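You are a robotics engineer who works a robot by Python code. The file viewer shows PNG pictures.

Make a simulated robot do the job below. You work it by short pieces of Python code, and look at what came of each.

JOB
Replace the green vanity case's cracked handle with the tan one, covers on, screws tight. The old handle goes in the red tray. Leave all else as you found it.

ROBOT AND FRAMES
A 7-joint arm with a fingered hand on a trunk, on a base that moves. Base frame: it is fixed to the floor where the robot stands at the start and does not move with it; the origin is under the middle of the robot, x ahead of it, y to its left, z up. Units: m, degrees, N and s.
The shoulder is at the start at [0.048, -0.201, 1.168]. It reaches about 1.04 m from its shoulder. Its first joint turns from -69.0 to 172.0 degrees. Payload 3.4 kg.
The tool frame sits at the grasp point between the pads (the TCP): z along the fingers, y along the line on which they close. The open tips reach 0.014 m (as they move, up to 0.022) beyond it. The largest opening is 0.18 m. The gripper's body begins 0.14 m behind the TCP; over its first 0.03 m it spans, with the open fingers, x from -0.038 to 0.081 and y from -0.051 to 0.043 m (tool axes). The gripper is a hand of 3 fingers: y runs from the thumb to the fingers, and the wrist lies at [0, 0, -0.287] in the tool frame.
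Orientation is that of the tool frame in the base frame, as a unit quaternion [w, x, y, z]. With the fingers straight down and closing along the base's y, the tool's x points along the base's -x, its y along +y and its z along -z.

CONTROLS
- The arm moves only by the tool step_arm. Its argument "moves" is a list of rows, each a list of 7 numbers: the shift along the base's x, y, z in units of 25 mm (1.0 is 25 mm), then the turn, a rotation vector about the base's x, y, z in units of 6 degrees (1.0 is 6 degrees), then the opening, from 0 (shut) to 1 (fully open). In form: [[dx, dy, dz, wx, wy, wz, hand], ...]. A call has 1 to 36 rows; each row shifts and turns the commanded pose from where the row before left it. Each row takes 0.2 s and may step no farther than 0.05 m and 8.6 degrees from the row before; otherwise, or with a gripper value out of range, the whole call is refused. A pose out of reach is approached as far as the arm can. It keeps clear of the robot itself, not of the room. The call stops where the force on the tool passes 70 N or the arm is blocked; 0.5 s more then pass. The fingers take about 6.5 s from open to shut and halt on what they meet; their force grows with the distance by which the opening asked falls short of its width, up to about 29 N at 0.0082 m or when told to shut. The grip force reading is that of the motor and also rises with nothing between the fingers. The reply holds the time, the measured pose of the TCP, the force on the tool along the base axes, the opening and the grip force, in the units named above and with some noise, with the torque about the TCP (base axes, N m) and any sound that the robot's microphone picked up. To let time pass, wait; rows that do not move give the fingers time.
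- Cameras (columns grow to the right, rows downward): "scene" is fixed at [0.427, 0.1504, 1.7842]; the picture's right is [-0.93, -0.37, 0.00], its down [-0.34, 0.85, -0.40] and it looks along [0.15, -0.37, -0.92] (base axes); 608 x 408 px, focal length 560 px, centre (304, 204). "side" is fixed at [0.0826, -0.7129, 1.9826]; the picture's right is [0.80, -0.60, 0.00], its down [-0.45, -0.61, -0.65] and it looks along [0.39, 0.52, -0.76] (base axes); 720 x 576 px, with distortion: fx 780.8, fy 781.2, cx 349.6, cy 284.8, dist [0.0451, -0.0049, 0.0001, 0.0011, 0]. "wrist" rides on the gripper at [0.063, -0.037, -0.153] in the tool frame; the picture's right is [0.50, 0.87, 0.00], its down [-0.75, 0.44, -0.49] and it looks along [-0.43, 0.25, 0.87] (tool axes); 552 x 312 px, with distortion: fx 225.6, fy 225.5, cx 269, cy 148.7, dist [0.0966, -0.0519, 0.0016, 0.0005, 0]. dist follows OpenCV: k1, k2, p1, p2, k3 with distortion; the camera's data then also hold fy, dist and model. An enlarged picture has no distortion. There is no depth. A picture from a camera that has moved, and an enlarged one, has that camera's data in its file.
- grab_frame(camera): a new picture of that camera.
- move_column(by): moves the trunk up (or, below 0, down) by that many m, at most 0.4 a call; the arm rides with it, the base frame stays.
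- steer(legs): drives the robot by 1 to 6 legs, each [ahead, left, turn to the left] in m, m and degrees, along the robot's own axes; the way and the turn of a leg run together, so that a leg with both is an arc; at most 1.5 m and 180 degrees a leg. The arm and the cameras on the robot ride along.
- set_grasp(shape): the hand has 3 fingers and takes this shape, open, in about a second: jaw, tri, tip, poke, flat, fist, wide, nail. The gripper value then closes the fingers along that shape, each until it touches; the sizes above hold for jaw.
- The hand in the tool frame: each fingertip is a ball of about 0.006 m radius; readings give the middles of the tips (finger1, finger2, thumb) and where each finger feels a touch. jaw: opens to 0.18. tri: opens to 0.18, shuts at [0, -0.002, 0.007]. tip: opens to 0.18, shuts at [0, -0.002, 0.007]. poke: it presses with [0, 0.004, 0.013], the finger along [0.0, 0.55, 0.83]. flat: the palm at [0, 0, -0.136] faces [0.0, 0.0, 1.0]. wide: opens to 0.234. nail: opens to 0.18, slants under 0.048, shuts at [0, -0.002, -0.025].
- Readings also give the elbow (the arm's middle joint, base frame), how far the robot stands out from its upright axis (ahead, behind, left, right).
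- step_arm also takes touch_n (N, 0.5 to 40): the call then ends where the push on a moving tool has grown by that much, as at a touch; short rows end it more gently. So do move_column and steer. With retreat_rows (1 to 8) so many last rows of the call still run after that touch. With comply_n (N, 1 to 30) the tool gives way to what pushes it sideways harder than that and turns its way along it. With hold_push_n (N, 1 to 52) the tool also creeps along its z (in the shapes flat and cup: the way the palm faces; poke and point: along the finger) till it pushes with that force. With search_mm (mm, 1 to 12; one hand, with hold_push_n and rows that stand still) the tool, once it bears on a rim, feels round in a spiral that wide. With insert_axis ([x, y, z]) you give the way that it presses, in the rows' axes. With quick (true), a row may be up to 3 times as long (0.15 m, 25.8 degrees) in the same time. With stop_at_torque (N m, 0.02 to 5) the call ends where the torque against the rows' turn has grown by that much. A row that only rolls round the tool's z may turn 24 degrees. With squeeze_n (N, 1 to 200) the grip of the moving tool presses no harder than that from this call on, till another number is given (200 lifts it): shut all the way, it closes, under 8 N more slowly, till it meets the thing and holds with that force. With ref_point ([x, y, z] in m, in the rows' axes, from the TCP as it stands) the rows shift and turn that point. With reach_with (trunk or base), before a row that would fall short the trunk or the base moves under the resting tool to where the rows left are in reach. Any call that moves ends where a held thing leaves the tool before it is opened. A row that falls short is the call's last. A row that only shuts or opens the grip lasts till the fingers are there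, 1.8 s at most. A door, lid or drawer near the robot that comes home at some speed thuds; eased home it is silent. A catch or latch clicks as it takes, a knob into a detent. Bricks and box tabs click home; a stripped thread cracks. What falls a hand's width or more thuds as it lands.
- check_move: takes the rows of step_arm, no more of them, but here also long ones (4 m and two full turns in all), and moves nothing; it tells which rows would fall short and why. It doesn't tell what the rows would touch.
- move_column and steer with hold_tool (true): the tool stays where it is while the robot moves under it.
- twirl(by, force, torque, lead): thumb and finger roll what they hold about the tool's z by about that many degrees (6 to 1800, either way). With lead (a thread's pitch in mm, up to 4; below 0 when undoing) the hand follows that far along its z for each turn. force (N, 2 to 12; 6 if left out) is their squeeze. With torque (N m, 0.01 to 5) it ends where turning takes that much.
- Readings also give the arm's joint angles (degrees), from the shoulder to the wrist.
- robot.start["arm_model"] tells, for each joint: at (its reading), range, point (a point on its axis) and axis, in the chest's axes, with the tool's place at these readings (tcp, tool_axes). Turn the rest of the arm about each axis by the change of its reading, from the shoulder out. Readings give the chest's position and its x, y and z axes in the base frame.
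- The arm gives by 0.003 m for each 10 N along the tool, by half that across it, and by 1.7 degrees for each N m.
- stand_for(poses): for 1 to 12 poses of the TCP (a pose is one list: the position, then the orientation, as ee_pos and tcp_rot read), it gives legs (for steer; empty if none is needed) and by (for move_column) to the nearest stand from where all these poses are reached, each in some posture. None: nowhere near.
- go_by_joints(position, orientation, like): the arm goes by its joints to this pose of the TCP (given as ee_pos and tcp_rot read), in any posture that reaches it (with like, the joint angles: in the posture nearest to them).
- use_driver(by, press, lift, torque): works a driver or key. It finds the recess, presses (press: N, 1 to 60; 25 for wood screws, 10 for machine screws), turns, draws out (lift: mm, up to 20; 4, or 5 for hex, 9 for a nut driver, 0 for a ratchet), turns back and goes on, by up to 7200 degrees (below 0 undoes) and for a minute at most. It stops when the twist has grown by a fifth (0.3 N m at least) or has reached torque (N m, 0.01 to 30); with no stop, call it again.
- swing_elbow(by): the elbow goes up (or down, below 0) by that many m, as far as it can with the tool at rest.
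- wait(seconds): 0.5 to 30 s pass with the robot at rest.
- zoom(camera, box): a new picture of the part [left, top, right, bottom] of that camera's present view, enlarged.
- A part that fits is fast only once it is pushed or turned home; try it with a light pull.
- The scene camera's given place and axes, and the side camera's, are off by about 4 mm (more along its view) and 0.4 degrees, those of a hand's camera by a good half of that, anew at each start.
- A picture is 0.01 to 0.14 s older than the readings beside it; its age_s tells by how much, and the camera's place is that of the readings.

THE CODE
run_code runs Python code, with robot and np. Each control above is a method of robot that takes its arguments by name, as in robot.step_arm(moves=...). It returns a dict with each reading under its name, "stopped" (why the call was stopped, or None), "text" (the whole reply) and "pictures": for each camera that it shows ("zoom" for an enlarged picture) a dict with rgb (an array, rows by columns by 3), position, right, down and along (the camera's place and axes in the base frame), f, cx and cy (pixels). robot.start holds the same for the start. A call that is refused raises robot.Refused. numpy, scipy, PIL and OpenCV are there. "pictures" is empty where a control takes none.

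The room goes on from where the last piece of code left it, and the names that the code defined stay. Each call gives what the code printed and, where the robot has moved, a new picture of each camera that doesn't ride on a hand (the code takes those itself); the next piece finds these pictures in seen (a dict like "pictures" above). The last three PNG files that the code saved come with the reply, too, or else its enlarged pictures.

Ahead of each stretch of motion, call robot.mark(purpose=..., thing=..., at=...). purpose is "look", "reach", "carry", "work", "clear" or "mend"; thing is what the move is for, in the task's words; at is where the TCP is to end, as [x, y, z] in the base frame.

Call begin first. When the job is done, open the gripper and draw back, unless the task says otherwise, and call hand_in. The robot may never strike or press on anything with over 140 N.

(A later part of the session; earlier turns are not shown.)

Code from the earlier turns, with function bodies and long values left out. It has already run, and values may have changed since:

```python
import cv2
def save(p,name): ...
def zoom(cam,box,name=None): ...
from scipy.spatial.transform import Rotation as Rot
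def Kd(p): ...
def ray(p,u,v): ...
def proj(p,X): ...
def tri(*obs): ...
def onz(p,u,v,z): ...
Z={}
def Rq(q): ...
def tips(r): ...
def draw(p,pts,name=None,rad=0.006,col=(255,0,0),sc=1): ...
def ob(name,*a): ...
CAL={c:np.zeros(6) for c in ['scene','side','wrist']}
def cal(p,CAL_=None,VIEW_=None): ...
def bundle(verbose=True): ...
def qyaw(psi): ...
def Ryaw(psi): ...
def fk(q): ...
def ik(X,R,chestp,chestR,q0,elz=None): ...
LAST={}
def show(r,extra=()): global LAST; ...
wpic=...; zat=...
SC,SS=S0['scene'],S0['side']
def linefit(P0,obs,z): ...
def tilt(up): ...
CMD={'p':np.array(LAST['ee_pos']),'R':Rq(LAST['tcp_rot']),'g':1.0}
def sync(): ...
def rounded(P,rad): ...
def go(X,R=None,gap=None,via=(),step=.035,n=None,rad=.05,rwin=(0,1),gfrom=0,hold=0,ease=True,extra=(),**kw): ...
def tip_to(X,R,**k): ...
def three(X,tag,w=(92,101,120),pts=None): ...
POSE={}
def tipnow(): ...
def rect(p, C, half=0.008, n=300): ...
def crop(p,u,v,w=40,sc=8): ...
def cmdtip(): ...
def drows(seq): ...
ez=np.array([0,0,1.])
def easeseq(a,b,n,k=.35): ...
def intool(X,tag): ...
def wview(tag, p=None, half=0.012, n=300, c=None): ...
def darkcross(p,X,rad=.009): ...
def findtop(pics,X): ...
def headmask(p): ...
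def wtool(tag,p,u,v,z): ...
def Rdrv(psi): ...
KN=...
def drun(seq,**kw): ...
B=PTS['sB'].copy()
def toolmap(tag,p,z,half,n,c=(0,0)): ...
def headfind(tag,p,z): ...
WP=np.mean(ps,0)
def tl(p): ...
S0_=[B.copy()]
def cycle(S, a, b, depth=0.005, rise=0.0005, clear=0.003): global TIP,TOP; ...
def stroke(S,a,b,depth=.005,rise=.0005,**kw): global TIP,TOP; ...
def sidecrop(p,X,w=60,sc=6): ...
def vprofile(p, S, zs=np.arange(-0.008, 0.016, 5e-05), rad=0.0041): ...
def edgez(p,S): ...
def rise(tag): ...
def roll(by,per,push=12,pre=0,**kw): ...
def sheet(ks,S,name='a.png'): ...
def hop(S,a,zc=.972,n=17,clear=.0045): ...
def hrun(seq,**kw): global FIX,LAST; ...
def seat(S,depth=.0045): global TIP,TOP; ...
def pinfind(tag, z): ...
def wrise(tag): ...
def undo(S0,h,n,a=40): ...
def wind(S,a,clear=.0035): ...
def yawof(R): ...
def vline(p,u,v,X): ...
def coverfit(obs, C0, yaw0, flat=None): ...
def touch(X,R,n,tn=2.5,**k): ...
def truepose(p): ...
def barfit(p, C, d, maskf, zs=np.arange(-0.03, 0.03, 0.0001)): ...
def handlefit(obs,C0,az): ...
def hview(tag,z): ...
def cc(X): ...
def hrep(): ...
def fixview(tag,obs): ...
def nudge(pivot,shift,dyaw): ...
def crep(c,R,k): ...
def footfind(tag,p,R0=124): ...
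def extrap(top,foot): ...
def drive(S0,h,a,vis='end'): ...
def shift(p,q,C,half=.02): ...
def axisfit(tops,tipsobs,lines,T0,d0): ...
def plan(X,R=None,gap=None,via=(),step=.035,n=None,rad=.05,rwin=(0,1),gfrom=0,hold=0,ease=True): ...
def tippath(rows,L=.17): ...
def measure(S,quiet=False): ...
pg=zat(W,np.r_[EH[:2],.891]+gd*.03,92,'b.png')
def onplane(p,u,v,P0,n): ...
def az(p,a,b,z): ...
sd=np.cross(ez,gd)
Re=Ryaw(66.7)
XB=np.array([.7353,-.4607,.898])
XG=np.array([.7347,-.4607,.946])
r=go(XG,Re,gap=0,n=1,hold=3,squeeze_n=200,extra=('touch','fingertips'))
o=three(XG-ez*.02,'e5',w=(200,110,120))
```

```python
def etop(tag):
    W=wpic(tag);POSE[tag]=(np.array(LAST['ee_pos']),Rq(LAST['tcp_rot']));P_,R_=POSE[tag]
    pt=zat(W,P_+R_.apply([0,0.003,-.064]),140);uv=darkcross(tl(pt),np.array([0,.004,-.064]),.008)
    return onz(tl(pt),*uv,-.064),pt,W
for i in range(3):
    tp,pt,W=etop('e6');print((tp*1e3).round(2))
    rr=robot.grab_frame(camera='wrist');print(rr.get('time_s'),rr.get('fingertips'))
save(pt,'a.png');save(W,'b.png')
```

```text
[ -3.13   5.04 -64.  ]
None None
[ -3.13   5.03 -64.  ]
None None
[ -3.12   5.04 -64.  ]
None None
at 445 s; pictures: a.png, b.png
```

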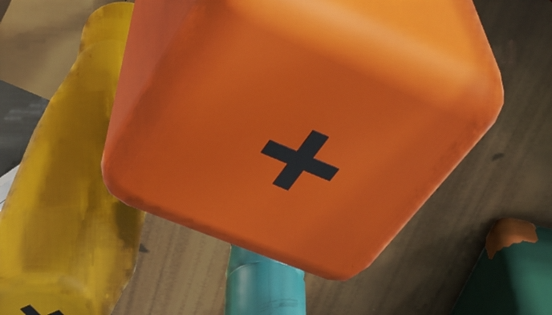

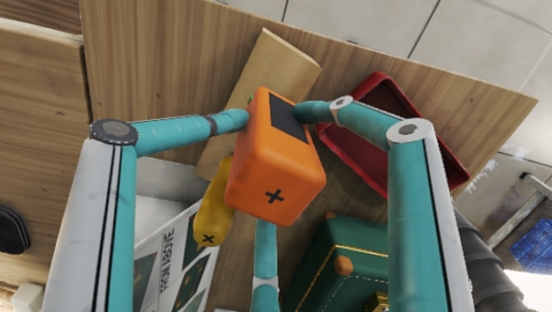

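```python
T2=tri((cal(pt),300,160),(cal(o[1]),305,49));print(T2,intool(T2[0],'e6'),WP)
XU=np.r_[XG[:2],1.045]
robot.mark(purpose='carry',thing='electric screwdriver to the right screw',at=[float(B[0]),float(B[1]),float(B[2]+.168)])
r=go(XU,Re,n=8,extra=('touch','fingertips'))
o=three(XU-ez*.15,'e7',w=(110,101,120))
```

```text
(array([ 0.7285, -0.4593,  1.0074]), array([0.0004, 0.0004])) [ 0.0002  0.0059 -0.0629] [ 0.0631 -0.0365 -0.1527]
t 448.0 pos [0.7344, -0.4586, 1.0448] psi/tilt [66.6 -0.3  0.2] F [0.2, 0.1, -3.8] T [-0.01, 0.01, 0.0] gap 0.0408 gf 29.1 stopped None
  touch [[0.022, 0.0139, 0.0074], [-0.0203, 0.0139, 0.007], [-0.0005, -0.017, 0.0054]]
  fingertips [[0.0246, 0.0143, 0.0071], [-0.0224, 0.0147, 0.0066], [0.0007, -0.0202, 0.0049]]
  * joints allow a turn about the tool's z of [140.0, -190.0]
  rows 8 err mm [-0.3  2.1 -0.2] deg [ 0.19 -0.29 -0.11]
at 448 s; pictures: scene, side, a.png, b.png, c.png
```

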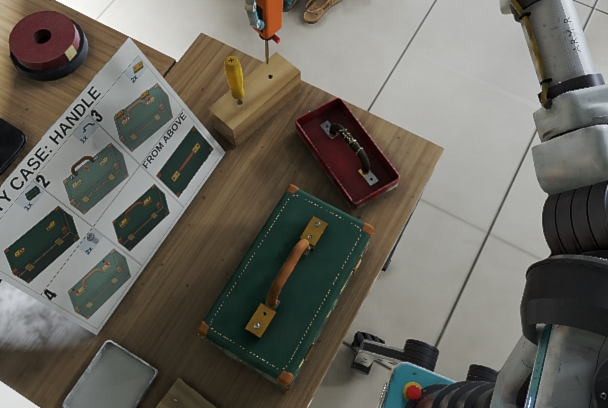

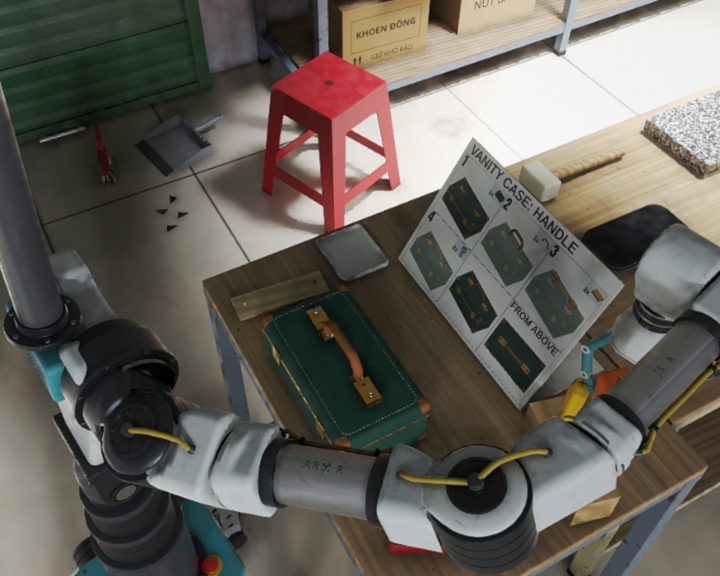

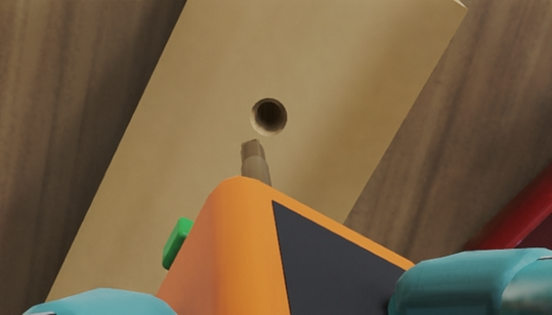

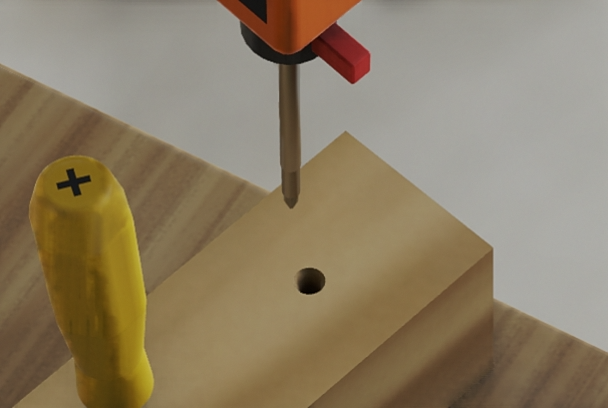

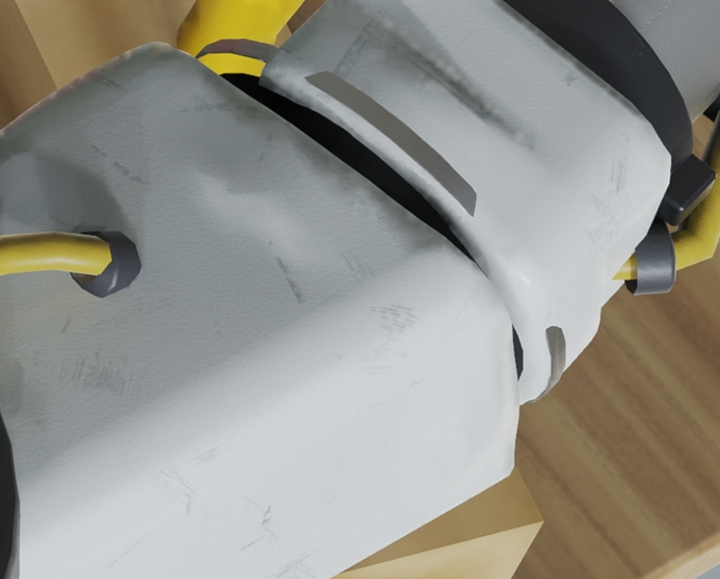

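```python
tt=tri((cal(o[0]),251,141),(cal(o[1]),291,208));hh=tri((cal(o[0]),268,117),(cal(o[1]),310,281));print(tt,hh)
print('tip tool',intool(tt[0],'e7'),'wrist only',onz(tl(o[0]),251,141,intool(tt[0],'e7')[2]),wtool('e7',o[0],251,141,intool(tt[0],'e7')[2]))
tp,pt,W=etop('e7b');print('top',tp, wtool('e7b',pt,*darkcross(tl(pt),np.array([0,.004,-.064]),.008),-.063))
print(POSE['tool'],CAL)
crop_=cv2.resize(o[0]['rgb'][110:200,200:310],None,fx=6,fy=6,interpolation=cv2.INTER_CUBIC);save(crop_,'a.png')
save(cv2.resize(o[1]['rgb'][150:230,240:340],None,fx=6,fy=6,interpolation=cv2.INTER_CUBIC),'b.png');save(pt,'c.png')
```

```text
(array([ 0.7411, -0.4622,  0.888 ]), array([0.0006, 0.0006])) (array([ 0.7365, -0.4615,  0.8519]), array([0.001, 0.001]))
tip tool [ 0.0015 -0.007   0.1568] wrist only [-0.0001 -0.007   0.1568] [ 0.0011 -0.0074  0.1568]
top [-0.003   0.0086 -0.064 ] [-0.0012  0.008  -0.063 ]
(array([0., 0., 0.]), Rotation.from_matrix(array([[1., 0., 0.],
                            [0., 1., 0.],
                            [0., 0., 1.]]))) {'scene': array([ 0.0016, -0.0031, -0.0036, -0.0029,  0.005 ,  0.0022]), 'side': array([-0.0012, -0.0034, -0.0045,  0.0019,  0.0011, -0.0016]), 'wrist': array([ 0.0023, -0.0025,  0.0024, -0.0009, -0.0029,  0.0004])}
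at 448 s; pictures: a.png, b.png, c.png
```

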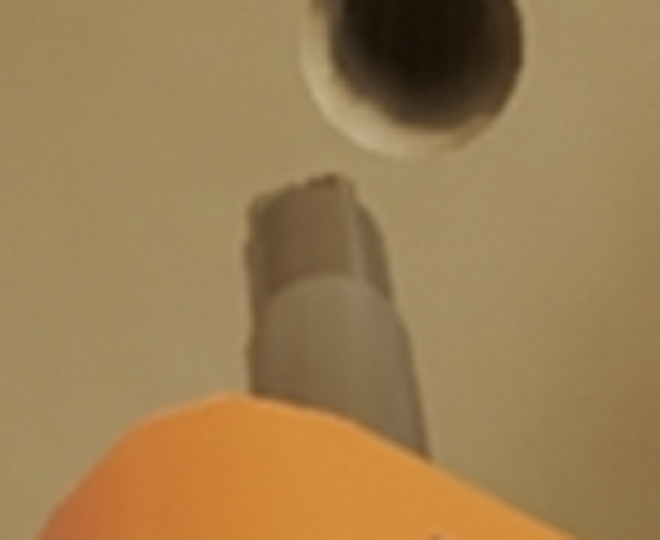

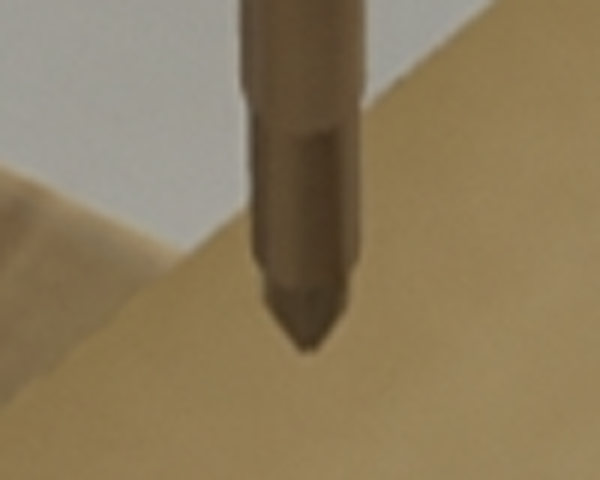

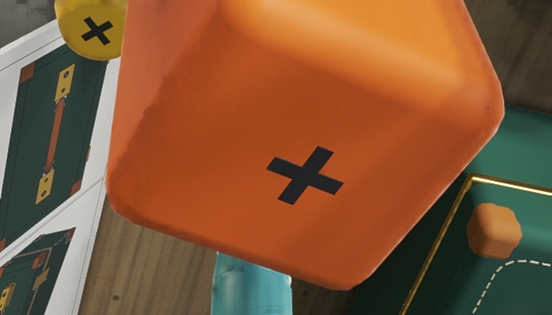

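```python
EHOLE=np.array([.7355,-.4617,.8515])
ETIP=np.array([.0012,-.0073,.157]);ETOP=np.array([-.0012,.008,-.063])
def upR(psi,tip,top,f=1.0):
    a=(tip-top)/np.linalg.norm(tip-top);R0=Ryaw(psi);w=np.cross(R0.apply(a),-ez)
    return Rot.from_rotvec(w*f)*R0
RE=upR(66.7,ETIP,ETOP);X=B+ez*.013-RE.apply(ETIP);print(X)
robot.mark(purpose='carry',thing='electric screwdriver to the right screw',at=[float(x) for x in X])
via=[np.array([.715,-.44,1.095]),np.r_[X[:2]+[.02,-.028],1.112]]
r=go(X,RE,via=via,n=16,extra=('touch','fingertips'));print(r['joint angles'])
TIP=ETIP
tp,pt,W=etop('e8t');print('top',wtool('e8t',pt,*darkcross(tl(pt),np.array([0,.007,-.064]),.008),-.063))
o=three(B+ez*.006,'e8',pts=[tipnow(),B])
```

```text
[ 0.5295 -0.1796  1.0814]
t 452.1 pos [0.5282, -0.18, 1.0831] psi/tilt [67.   3.2  2.4] F [0.4, -0.3, -3.2] T [-0.03, -0.01, 0.02] gap 0.0397 gf 29.3 stopped None
  touch [[0.021, 0.0132, 0.0071], [-0.0207, 0.0145, 0.0074], [0.0009, -0.0168, 0.0056]]
  fingertips [[0.0246, 0.0143, 0.0071], [-0.0224, 0.0147, 0.0066], [0.0007, -0.0202, 0.0049]]
  * joints allow a turn about the tool's z of [100.0, -260.0]
  rows 18 err mm [-1.3 -0.4  1.7] deg [ 0.27 -0.18  0.35]
[131.9, 55.1, -104.1, 113.2, -61.0, 96.9, 80.4]
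top [ 0.0008  0.0063 -0.063 ]
at 452 s; pictures: scene, side, a.png, b.png, c.png
```

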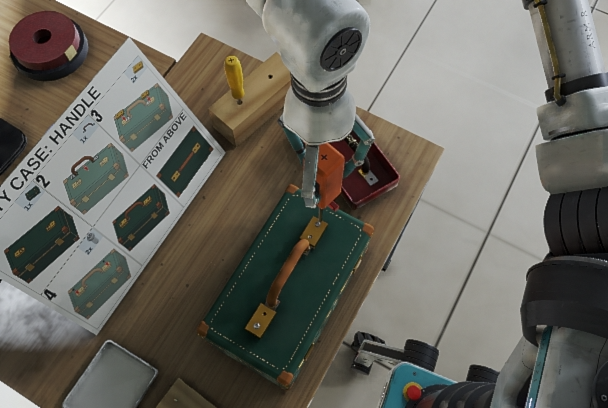

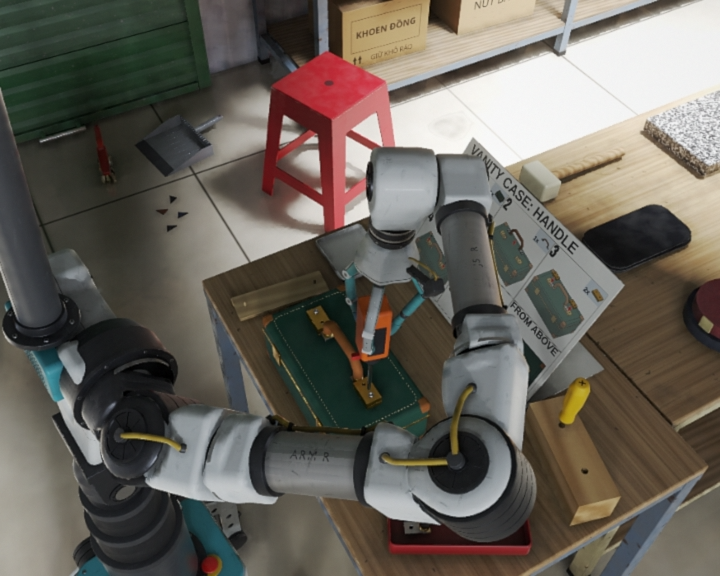

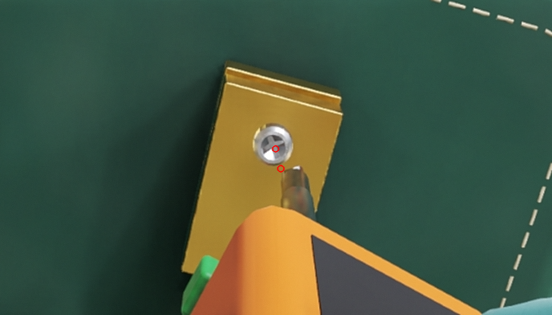

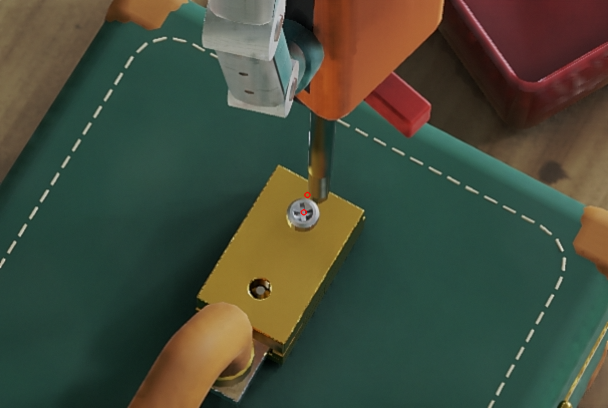

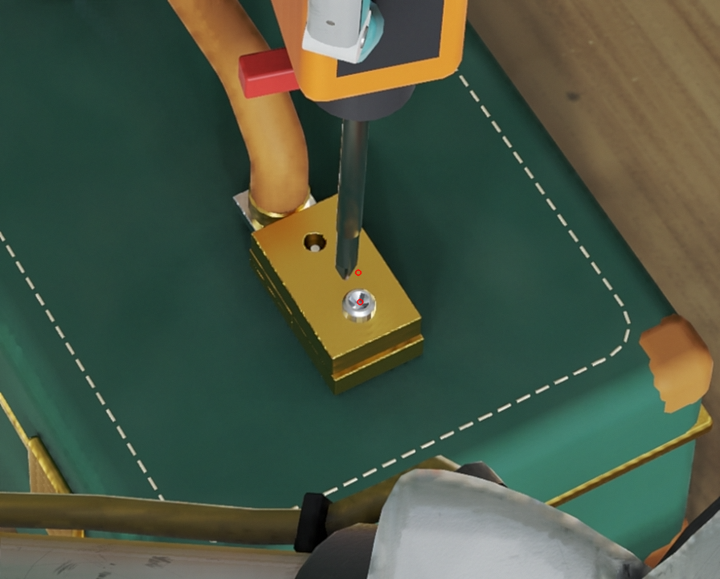

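```python
tt=tri((cal(o[0]),296,168),(cal(o[1]),319,203),(cal(o[2]),345,280));hh=tri((cal(o[0]),273,145),(cal(o[1]),303,212),(cal(o[2]),359,301))
print(tt,hh,(hh[0]-tt[0])*1e3,intool(tt[0],'e8'))
S0_[0]=B;E0=edgez(Z['v8'][2],B);print('rise',rise('e8'))
def big(o,X,name='a.png',h=40,sc=5):
    ims=[]
    for p in o:
        u,v=np.round(proj(cal(p),X)[0]).astype(int);print('  crop origin',u-h,v-h)
        ims.append(cv2.resize(p['rgb'][v-h:v+h,u-h:u+h],None,fx=sc,fy=sc,interpolation=cv2.INTER_CUBIC))
    save(np.hstack(ims),name)
big(o,(tt[0]+hh[0])/2)
```

```text
(array([ 0.5219, -0.177 ,  0.9244]), array([0.0004, 0.0001, 0.0004])) (array([ 0.5266, -0.1779,  0.9108]), array([0.0006, 0.0001, 0.0005])) [  4.7106  -0.8829 -13.5759] [ 0.0023 -0.0039  0.1588]
rise -5.495352675482135e-05
  crop origin 245 118
  crop origin 271 167
  crop origin 313 252
at 452 s; pictures: a.png
```

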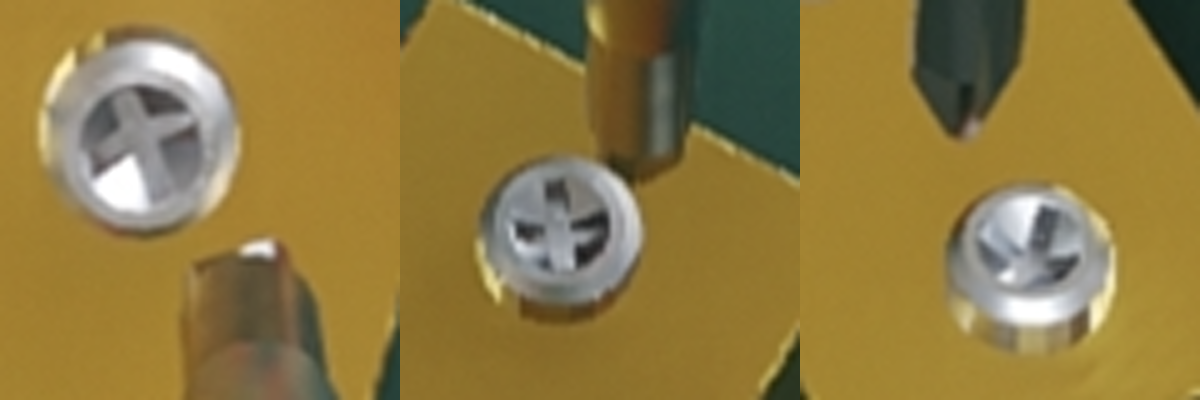

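```python
ETIP=intool(tt[0],'e8');ETOP=np.array([.0008,.0063,-.062]);TIP=ETIP
tipcmd=CMD['p']+CMD['R'].apply(ETIP)
RE=upR(66.7,ETIP,ETOP,.7);X=tipcmd+(hh[0]+ez*.0052-tt[0])-RE.apply(ETIP);print(X,tipcmd-tt[0])
X=X-.5*(tipcmd-tt[0])
robot.mark(purpose='reach',thing='right screw of the tan handle',at=[float(x) for x in X])
r=go(X,RE,n=3,hold=1,extra=('touch','fingertips'))
tp,pt,W=etop('e9t');print('top',wtool('e9t',pt,*darkcross(tl(pt),np.array([0,.007,-.064]),.008),-.063))
o=three(B+ez*.003,'e9',pts=[tipnow(),B]);big(o,B+ez*.003,'a.png')
```

```text
[ 0.5291 -0.1773  1.0732] [ 0.0008 -0.0003 -0.0017]
t 453.0 pos [0.5273, -0.1761, 1.0744] psi/tilt [66.9  1.6  1.4] F [-0.4, -0.1, -3.7] T [-0.02, 0.0, -0.01] gap 0.0399 gf 29.1 stopped None
  touch [[0.0208, 0.0144, 0.0073], [-0.0211, 0.0138, 0.0075], [-0.0005, -0.0172, 0.0047]]
  fingertips [[0.0246, 0.0143, 0.0071], [-0.0224, 0.0147, 0.0066], [0.0007, -0.0202, 0.0049]]
  * joints allow a turn about the tool's z of [100.0, -260.0]
  rows 4 err mm [-1.5  1.   0.4] deg [0.44 0.02 0.2 ]
top [ 0.0002  0.0067 -0.063 ]
  crop origin 236 116
  crop origin 264 164
  crop origin 320 250
at 453 s; pictures: scene, side, b.png, c.png, a.png
```

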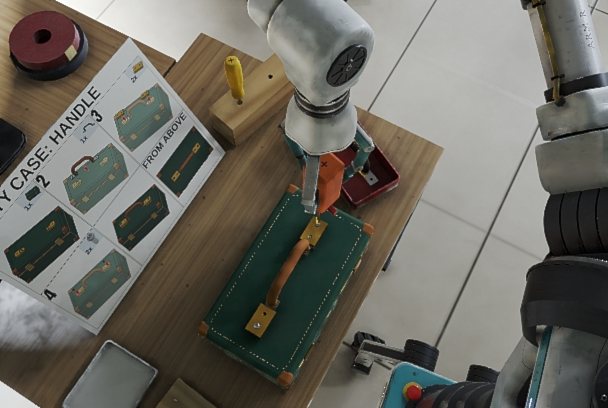

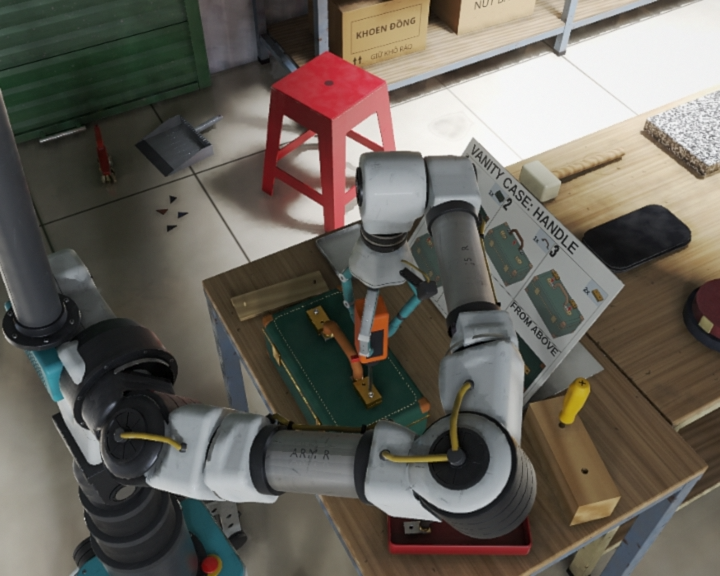

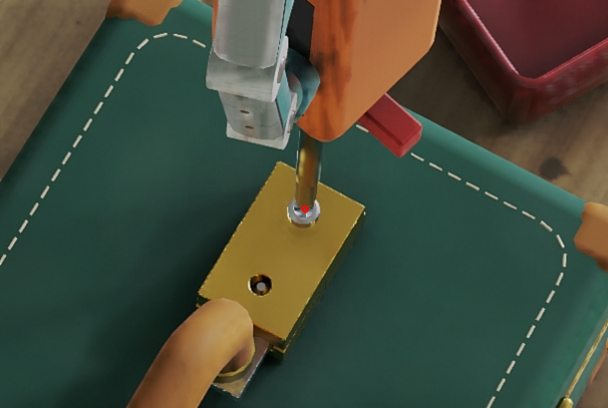

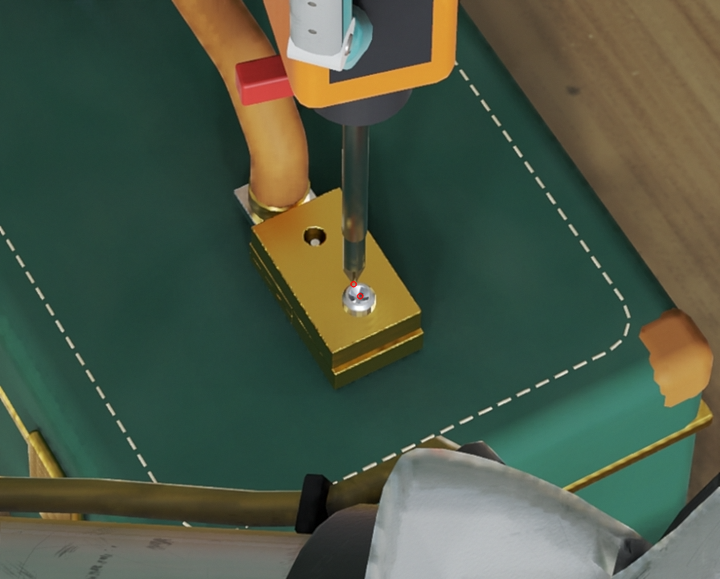

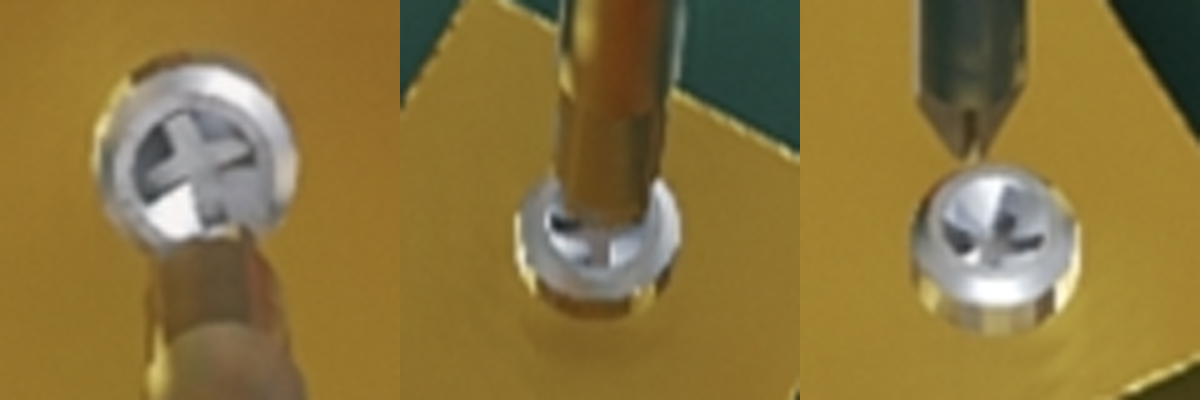

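```python
tt=tri((cal(o[0]),280,162),(cal(o[1]),305,210),(cal(o[2]),354,282));hh=tri((cal(o[0]),276,149),(cal(o[1]),303.6,209.6),(cal(o[2]),359,294.4))
print(tt,hh,(hh[0]-tt[0])*1e3,intool(tt[0],'e9'),truepose(o[0])[0],CMD['p'],CMD['p']+CMD['R'].apply(ETIP))
```

```text
(array([ 0.5255, -0.1761,  0.9156]), array([0.0007, 0.0004, 0.0006])) (array([ 0.5264, -0.1777,  0.9109]), array([0.0007, 0.0003, 0.0005])) [ 0.8692 -1.6119 -4.757 ] [ 0.0025 -0.004   0.1587] [ 0.5278 -0.1768  1.0747] [ 0.5288 -0.1771  1.074 ] [ 0.527  -0.178   0.9152]
at 453 s; pictures: none, as the robot has not moved
```

```python
robot.mark(purpose='work',thing='right screw of the tan handle',at=[float(x) for x in CMD['p']-ez*.007])
r=go(CMD['p']+np.array([.0005,-.0012,0]),RE,n=1)
try:
    r=robot.use_driver(by=720,press=13,lift=4);print(r['text']);LAST=r;sync()
except robot.Refused as e: print('refused',e)
o=three(B+ez*.003,'e10');big(o,B+ez*.003,'a.png');print('rise',rise('e10'))
```

```text
t 453.6 pos [0.5284, -0.1775, 1.0741] psi/tilt [66.8  1.6  1. ] F [-0.2, -0.9, -3.0] T [-0.01, -0.01, -0.02] gap 0.0392 gf 29.2 stopped None
  * touch [[0.0225, 0.014, 0.0064], [-0.02, 0.0147, 0.007], [0.0001, -0.0166, 0.0062]]
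  * joints allow a turn about the tool's z of [100.0, -260.0]
  rows 1 err mm [-0.9  0.8  0.1] deg [0.02 0.03 0.14]
time_s: 478.4
ee_pos: [0.5333, -0.1849, 1.065]
tcp_rot: [-0.016, -0.551, 0.834, 0.034]
contact_force: [-0.7, 0.1, -3.7]
torque: [-0.02, -0.02, 0.01]
finger_gap: 0.0415
gripper_force: 29.2
shape: jaw
fingertips: [[0.0224, 0.0153, 0.007], [-0.0252, 0.0109, 0.0072], [-0.0005, -0.0192, 0.0035]]
touch: [[0.0193, 0.0158, 0.0069], [-0.0219, 0.0122, 0.0074], [0.0, -0.0166, 0.0042]]
joint angles: [129.0, 55.9, -103.5, 113.2, -63.1, 96.6, 79.9]
elbow: [0.3857, -0.5017, 1.2985]
trunk travel left (down, up): [-0.278, 0.264]
robot x, y, heading: [0.1286, 0.0015, -0.2]
stands out: [0.524, 0.272, 0.237, 0.585]
chest position: [0.1639, -0.0048, 1.172]
chest axes: [[0.9955, -0.001, -0.0953], [0.0015, 1.0, 0.0048], [0.0953, -0.0049, 0.9954]]
turned: 0.0
stopped: it turns freely and follows no thread
  crop origin 236 116
  crop origin 264 164
  crop origin 320 250
rise -4.726984336954278e-05
at 478 s; pictures: scene, side, b.png, c.png, a.png
```

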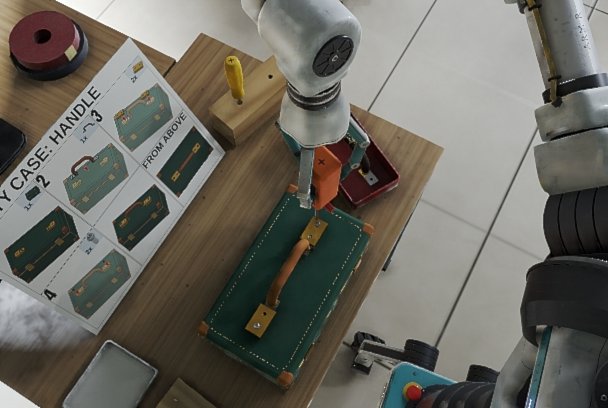

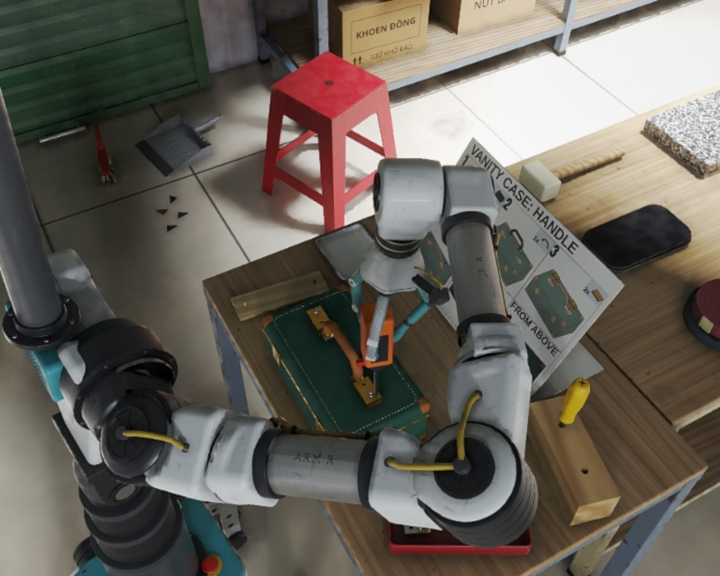

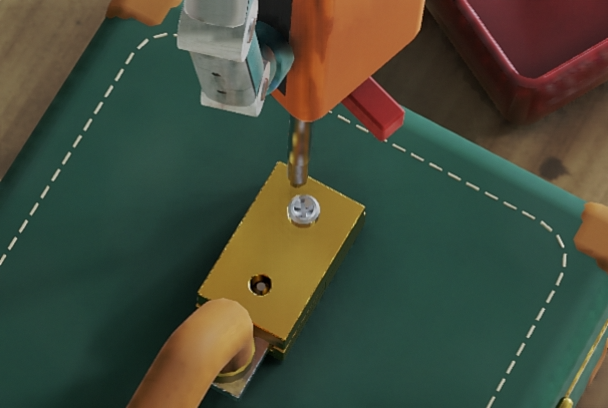

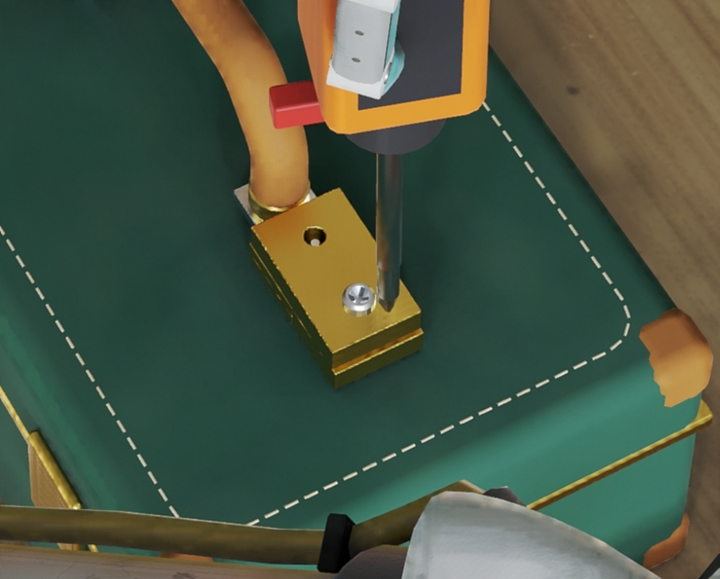

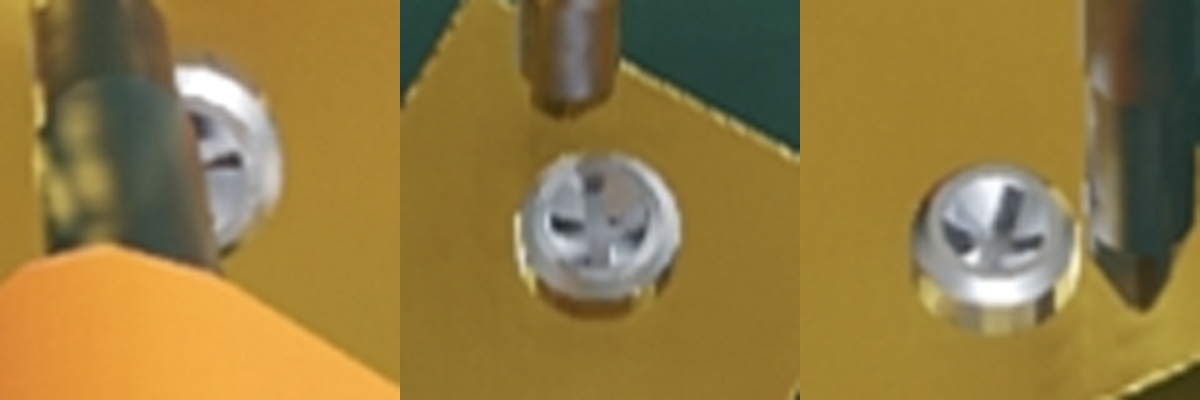

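```python
save(o[0],'a.png')
tt=tri((cal(o[1]),297,188),(cal(o[2]),388,312));print(tt,intool(tt[0],'e10'))
tp,pt,W=etop('e10t');uv=darkcross(tl(pt),np.array([0,.007,-.064]),.008);print('top',wtool('e10t',pt,*uv,-.063))
ps=zat(SC,np.array(LAST['ee_pos'])+ez*.03,101,'b.png');save(pt,'c.png');show(LAST);print(CMD)
```

```text
(array([ 0.531 , -0.1843,  0.9069]), array([0.0001, 0.0001])) [ 0.0021 -0.0094  0.1578]
top [-0.0014  0.0098 -0.063 ]
t 478.4 pos [0.5333, -0.1849, 1.065] psi/tilt [66.8  3.7  2.2] F [-0.7, 0.1, -3.7] T [-0.02, -0.02, 0.01] gap 0.0415 gf 29.2 stopped it turns freely and follows no thread
{'p': array([ 0.5333, -0.1849,  1.065 ]), 'R': Rotation.from_matrix(array([[-0.3926, -0.9175, -0.0641],
                            [-0.9196,  0.3908,  0.0391],
                            [-0.0108,  0.0743, -0.9972]])), 'g': 0.0}
at 478 s; pictures: a.png, b.png, c.png
```

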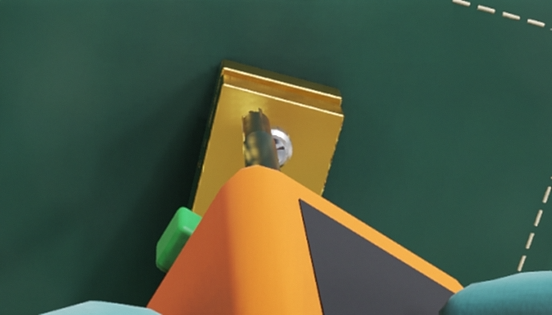

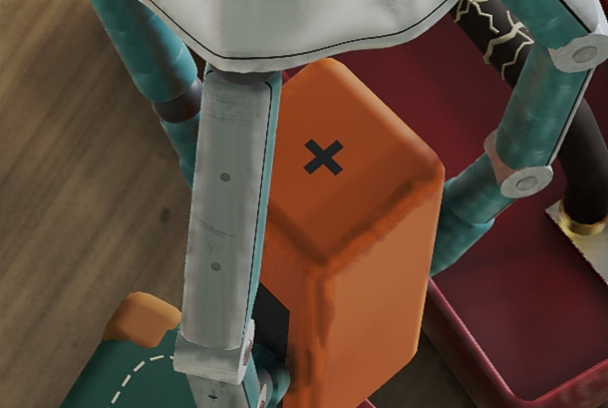

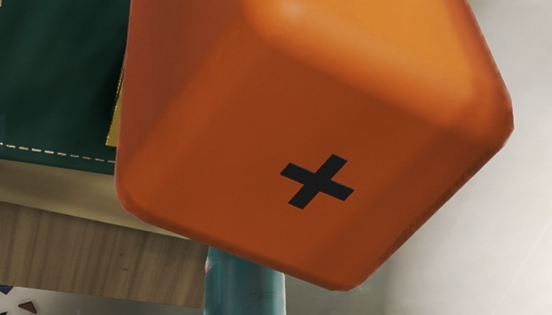

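```python
ETIP=intool(tt[0],'e10');TIP=ETIP;RE=CMD['R']
d=B+ez*.0025-tt[0];X=CMD['p']+d
robot.mark(purpose='mend',thing='right screw of the tan handle',at=[float(x) for x in X])
r=go(X,RE,via=[CMD['p']+ez*(d[2]+.001)],n=4,rad=.003,ease=False,hold=1,extra=('fingertips',))
o=three(B+ez*.003,'e11',pts=[tipnow(),B]);big(o,B+ez*.003,'a.png')
```

```text
t 479.6 pos [0.528, -0.1777, 1.0742] psi/tilt [66.8  3.7  2.2] F [0.7, 0.9, -3.6] T [-0.04, -0.01, 0.02] gap 0.0415 gf 28.9 stopped None
  fingertips [[0.0224, 0.0153, 0.007], [-0.0252, 0.0109, 0.0072], [-0.0005, -0.0192, 0.0035]]
  * touch [[0.0199, 0.0151, 0.006], [-0.0222, 0.0113, 0.0079], [0.0005, -0.0155, 0.0043]]
  * joints allow a turn about the tool's z of [100.0, -260.0]
  rows 5 err mm [-0.7  0.6  2.4] deg [0. 0. 0.]
  crop origin 236 115
  crop origin 264 164
  crop origin 320 250
at 480 s; pictures: scene, side, b.png, c.png, a.png
```

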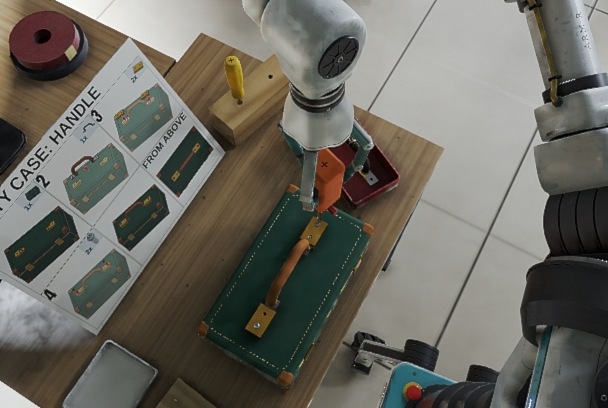

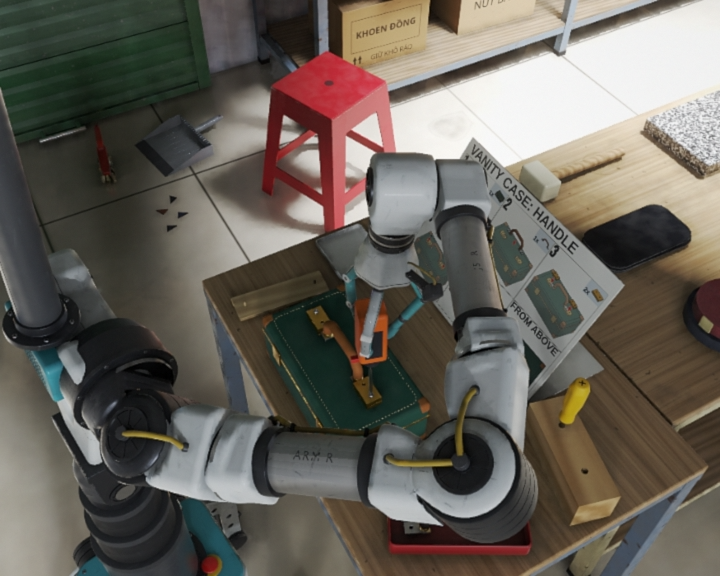

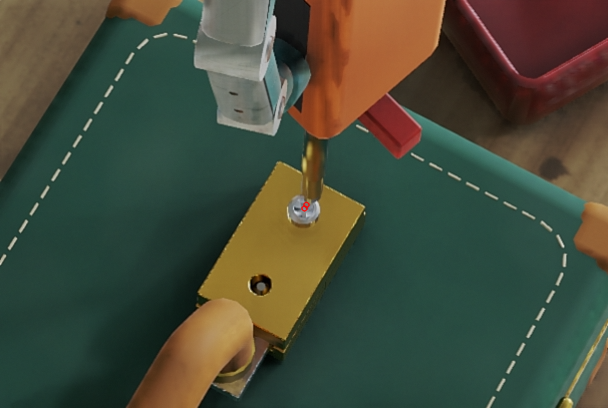

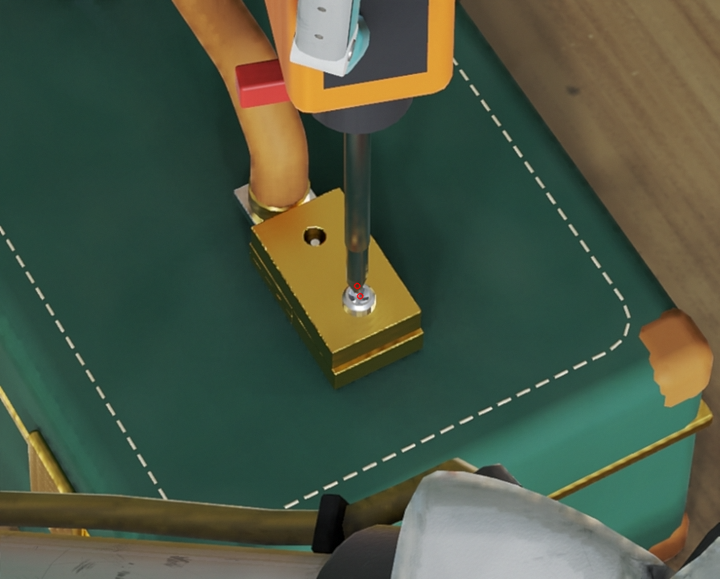

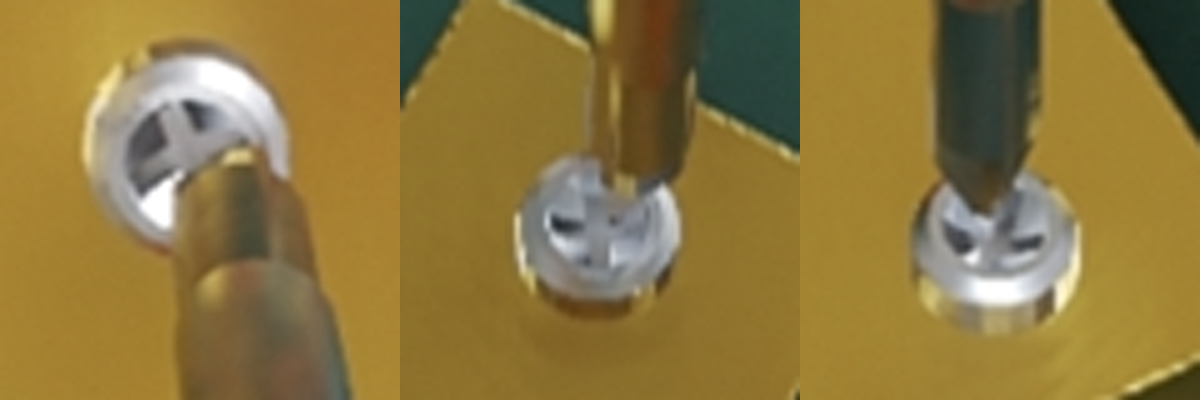

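```python
def bt(o,org,pts,sc=5):
    return tri(*[(cal(p),og[0]+((q[0]%400)+.5)/sc-.5,og[1]+(q[1]+.5)/sc-.5) for p,og,q in zip(o,org,pts) if q is not None])
org=[(236,115),(264,164),(320,250)]
tt=bt(o,org,[(232,152),(632,203),(987,215)]);hh=bt(o,org,[(187,155),(598,228),(995,222)])
d=hh[0]-tt[0];print(tt,hh,d*1e3,intool(tt[0],'e11'))
assert np.linalg.norm(d[:2])<.004 and -.007<d[2]<-.001
CMD['p']=CMD['p']+np.array([0,0,.002])
X=CMD['p']+d-ez*.0028
robot.mark(purpose='work',thing='right screw of the tan handle',at=[float(x) for x in X])
r=go(X,RE,via=[np.r_[X[:2],X[2]+.0042]],n=4,rad=.001,ease=False,hold=2,extra=('fingertips',))
o=three(B+ez*.003,'e12');big(o,B+ez*.003,'a.png')
```

```text
(array([ 0.5251, -0.1788,  0.9138]), array([0.0011, 0.0004, 0.0009])) (array([ 0.5267, -0.1778,  0.9106]), array([0.001 , 0.0002, 0.0009])) [ 1.6088  1.0369 -3.2353] [ 0.0039 -0.0097  0.1601]
t 481.3 pos [0.5307, -0.1769, 1.0666] psi/tilt [66.8  3.9  2.1] F [-0.2, 0.4, -2.5] T [-0.03, 0.03, -0.01] gap 0.0415 gf 29.0 stopped None
  fingertips [[0.0222, 0.0163, 0.006], [-0.0252, 0.0109, 0.0072], [-0.0005, -0.0192, 0.0035]]
  * mean force [-0.42, -0.25, -2.21]
  * touch [[0.02, 0.016, 0.0075], [-0.022, 0.0125, 0.0075], [0.0002, -0.0163, 0.0039]]
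  * joints allow a turn about the tool's z of [100.0, -260.0]
  rows 6 err mm [ 0.4  0.4 -1.2] deg [-0.13  0.19  0.01]
  crop origin 236 115
  crop origin 264 164
  crop origin 320 250
at 481 s; pictures: scene, side, b.png, c.png, a.png
```

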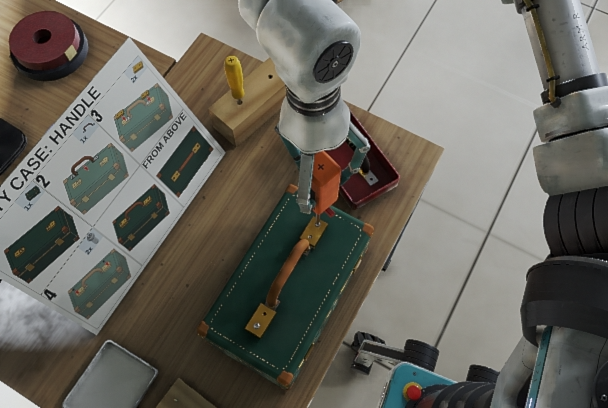

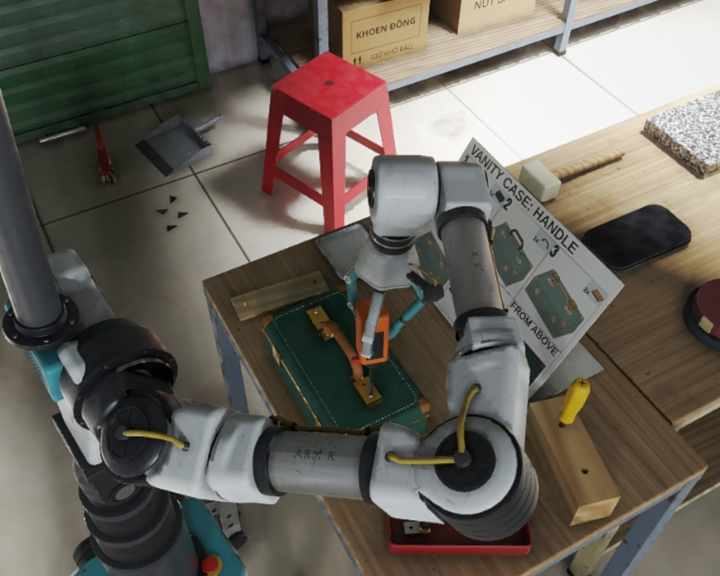

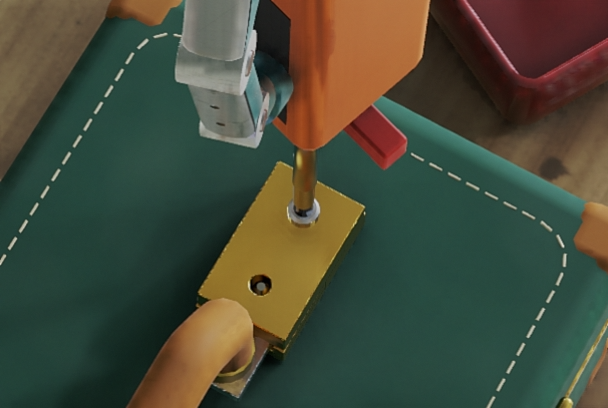

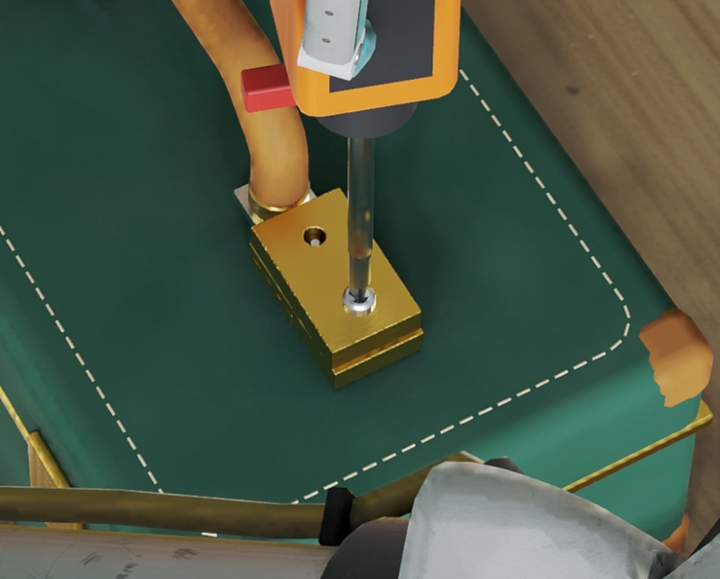

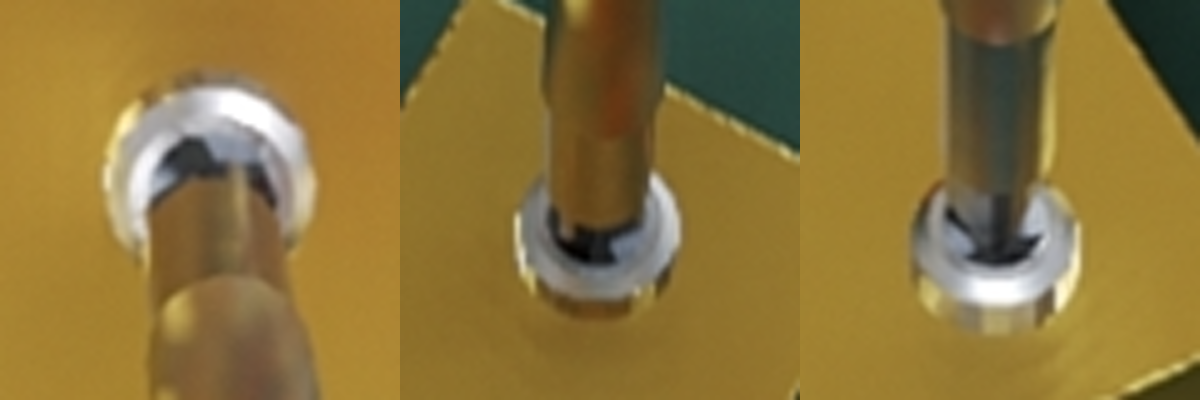

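```python
def dz(mm,n=1,**kw):
    global LAST
    r=robot.step_arm(moves=[[0,0,mm/25/n,0,0,0,0]]*n,**kw);LAST=r;CMD['p']=CMD['p']+ez*mm/1000;show(r)
    print('     ',{k:v for k,v in r.items() if k not in KN},r['fingertips']);return r
def siderise():
    p=zat(SS,S0_[0]+ez*.003,120);return edgez(p,S0_[0])-E0,p
PS=[]
r=dz(-5)
h,p=siderise();PS.append(p);print('rise',h)
if h<.0002:
    r=robot.wait(seconds=.5);show(r);print({k:v for k,v in r.items() if k not in KN},r.get('mean force'))
    h,p=siderise();PS.append(p);print('rise',h)
r=dz(4.5)
o=three(B+ez*.003,'e13');big(o,B+ez*.003,'a.png');big(PS,B+ez*.003,'b.png');print(rise('e13'))
```

```text
t 481.8 pos [0.5318, -0.1763, 1.0658] psi/tilt [66.9  3.7  2.2] F [-1.5, -0.3, 10.1] T [-0.05, 0.08, 0.05] gap 0.0415 gf 28.6 stopped None
      {} [[0.0231, 0.0164, 0.0068], [-0.025, 0.012, 0.0081], [-0.0005, -0.0192, 0.0035]]
rise -5.040492798944287e-05
t 482.7 pos [0.5331, -0.176, 1.0631] psi/tilt [67.4  3.7  2.1] F [2.6, 2.1, 4.9] T [-0.18, 0.01, 0.5] gap 0.0401 gf 29.0 stopped None
{'mean force': [0.88, 1.26, 7.5]} [0.88, 1.26, 7.5]
rise -3.7435219021598326e-05
t 483.6 pos [0.5333, -0.1727, 1.0614] psi/tilt [67.7  2.9  3.9] F [3.2, 7.8, -10.8] T [1.08, -0.56, 0.45] gap 0.029 gf 29.3 stopped None
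      {'heard': 'click'} [[0.0257, -0.024, -0.004], [0.006, 0.0269, 0.001], [-0.0002, -0.0081, 0.0011]]
  crop origin 236 115
  crop origin 264 164
  crop origin 320 250
  crop origin 320 250
  crop origin 320 250
-6.407174894349052e-05
at 484 s; pictures: scene, side, c.png, a.png, b.png
```

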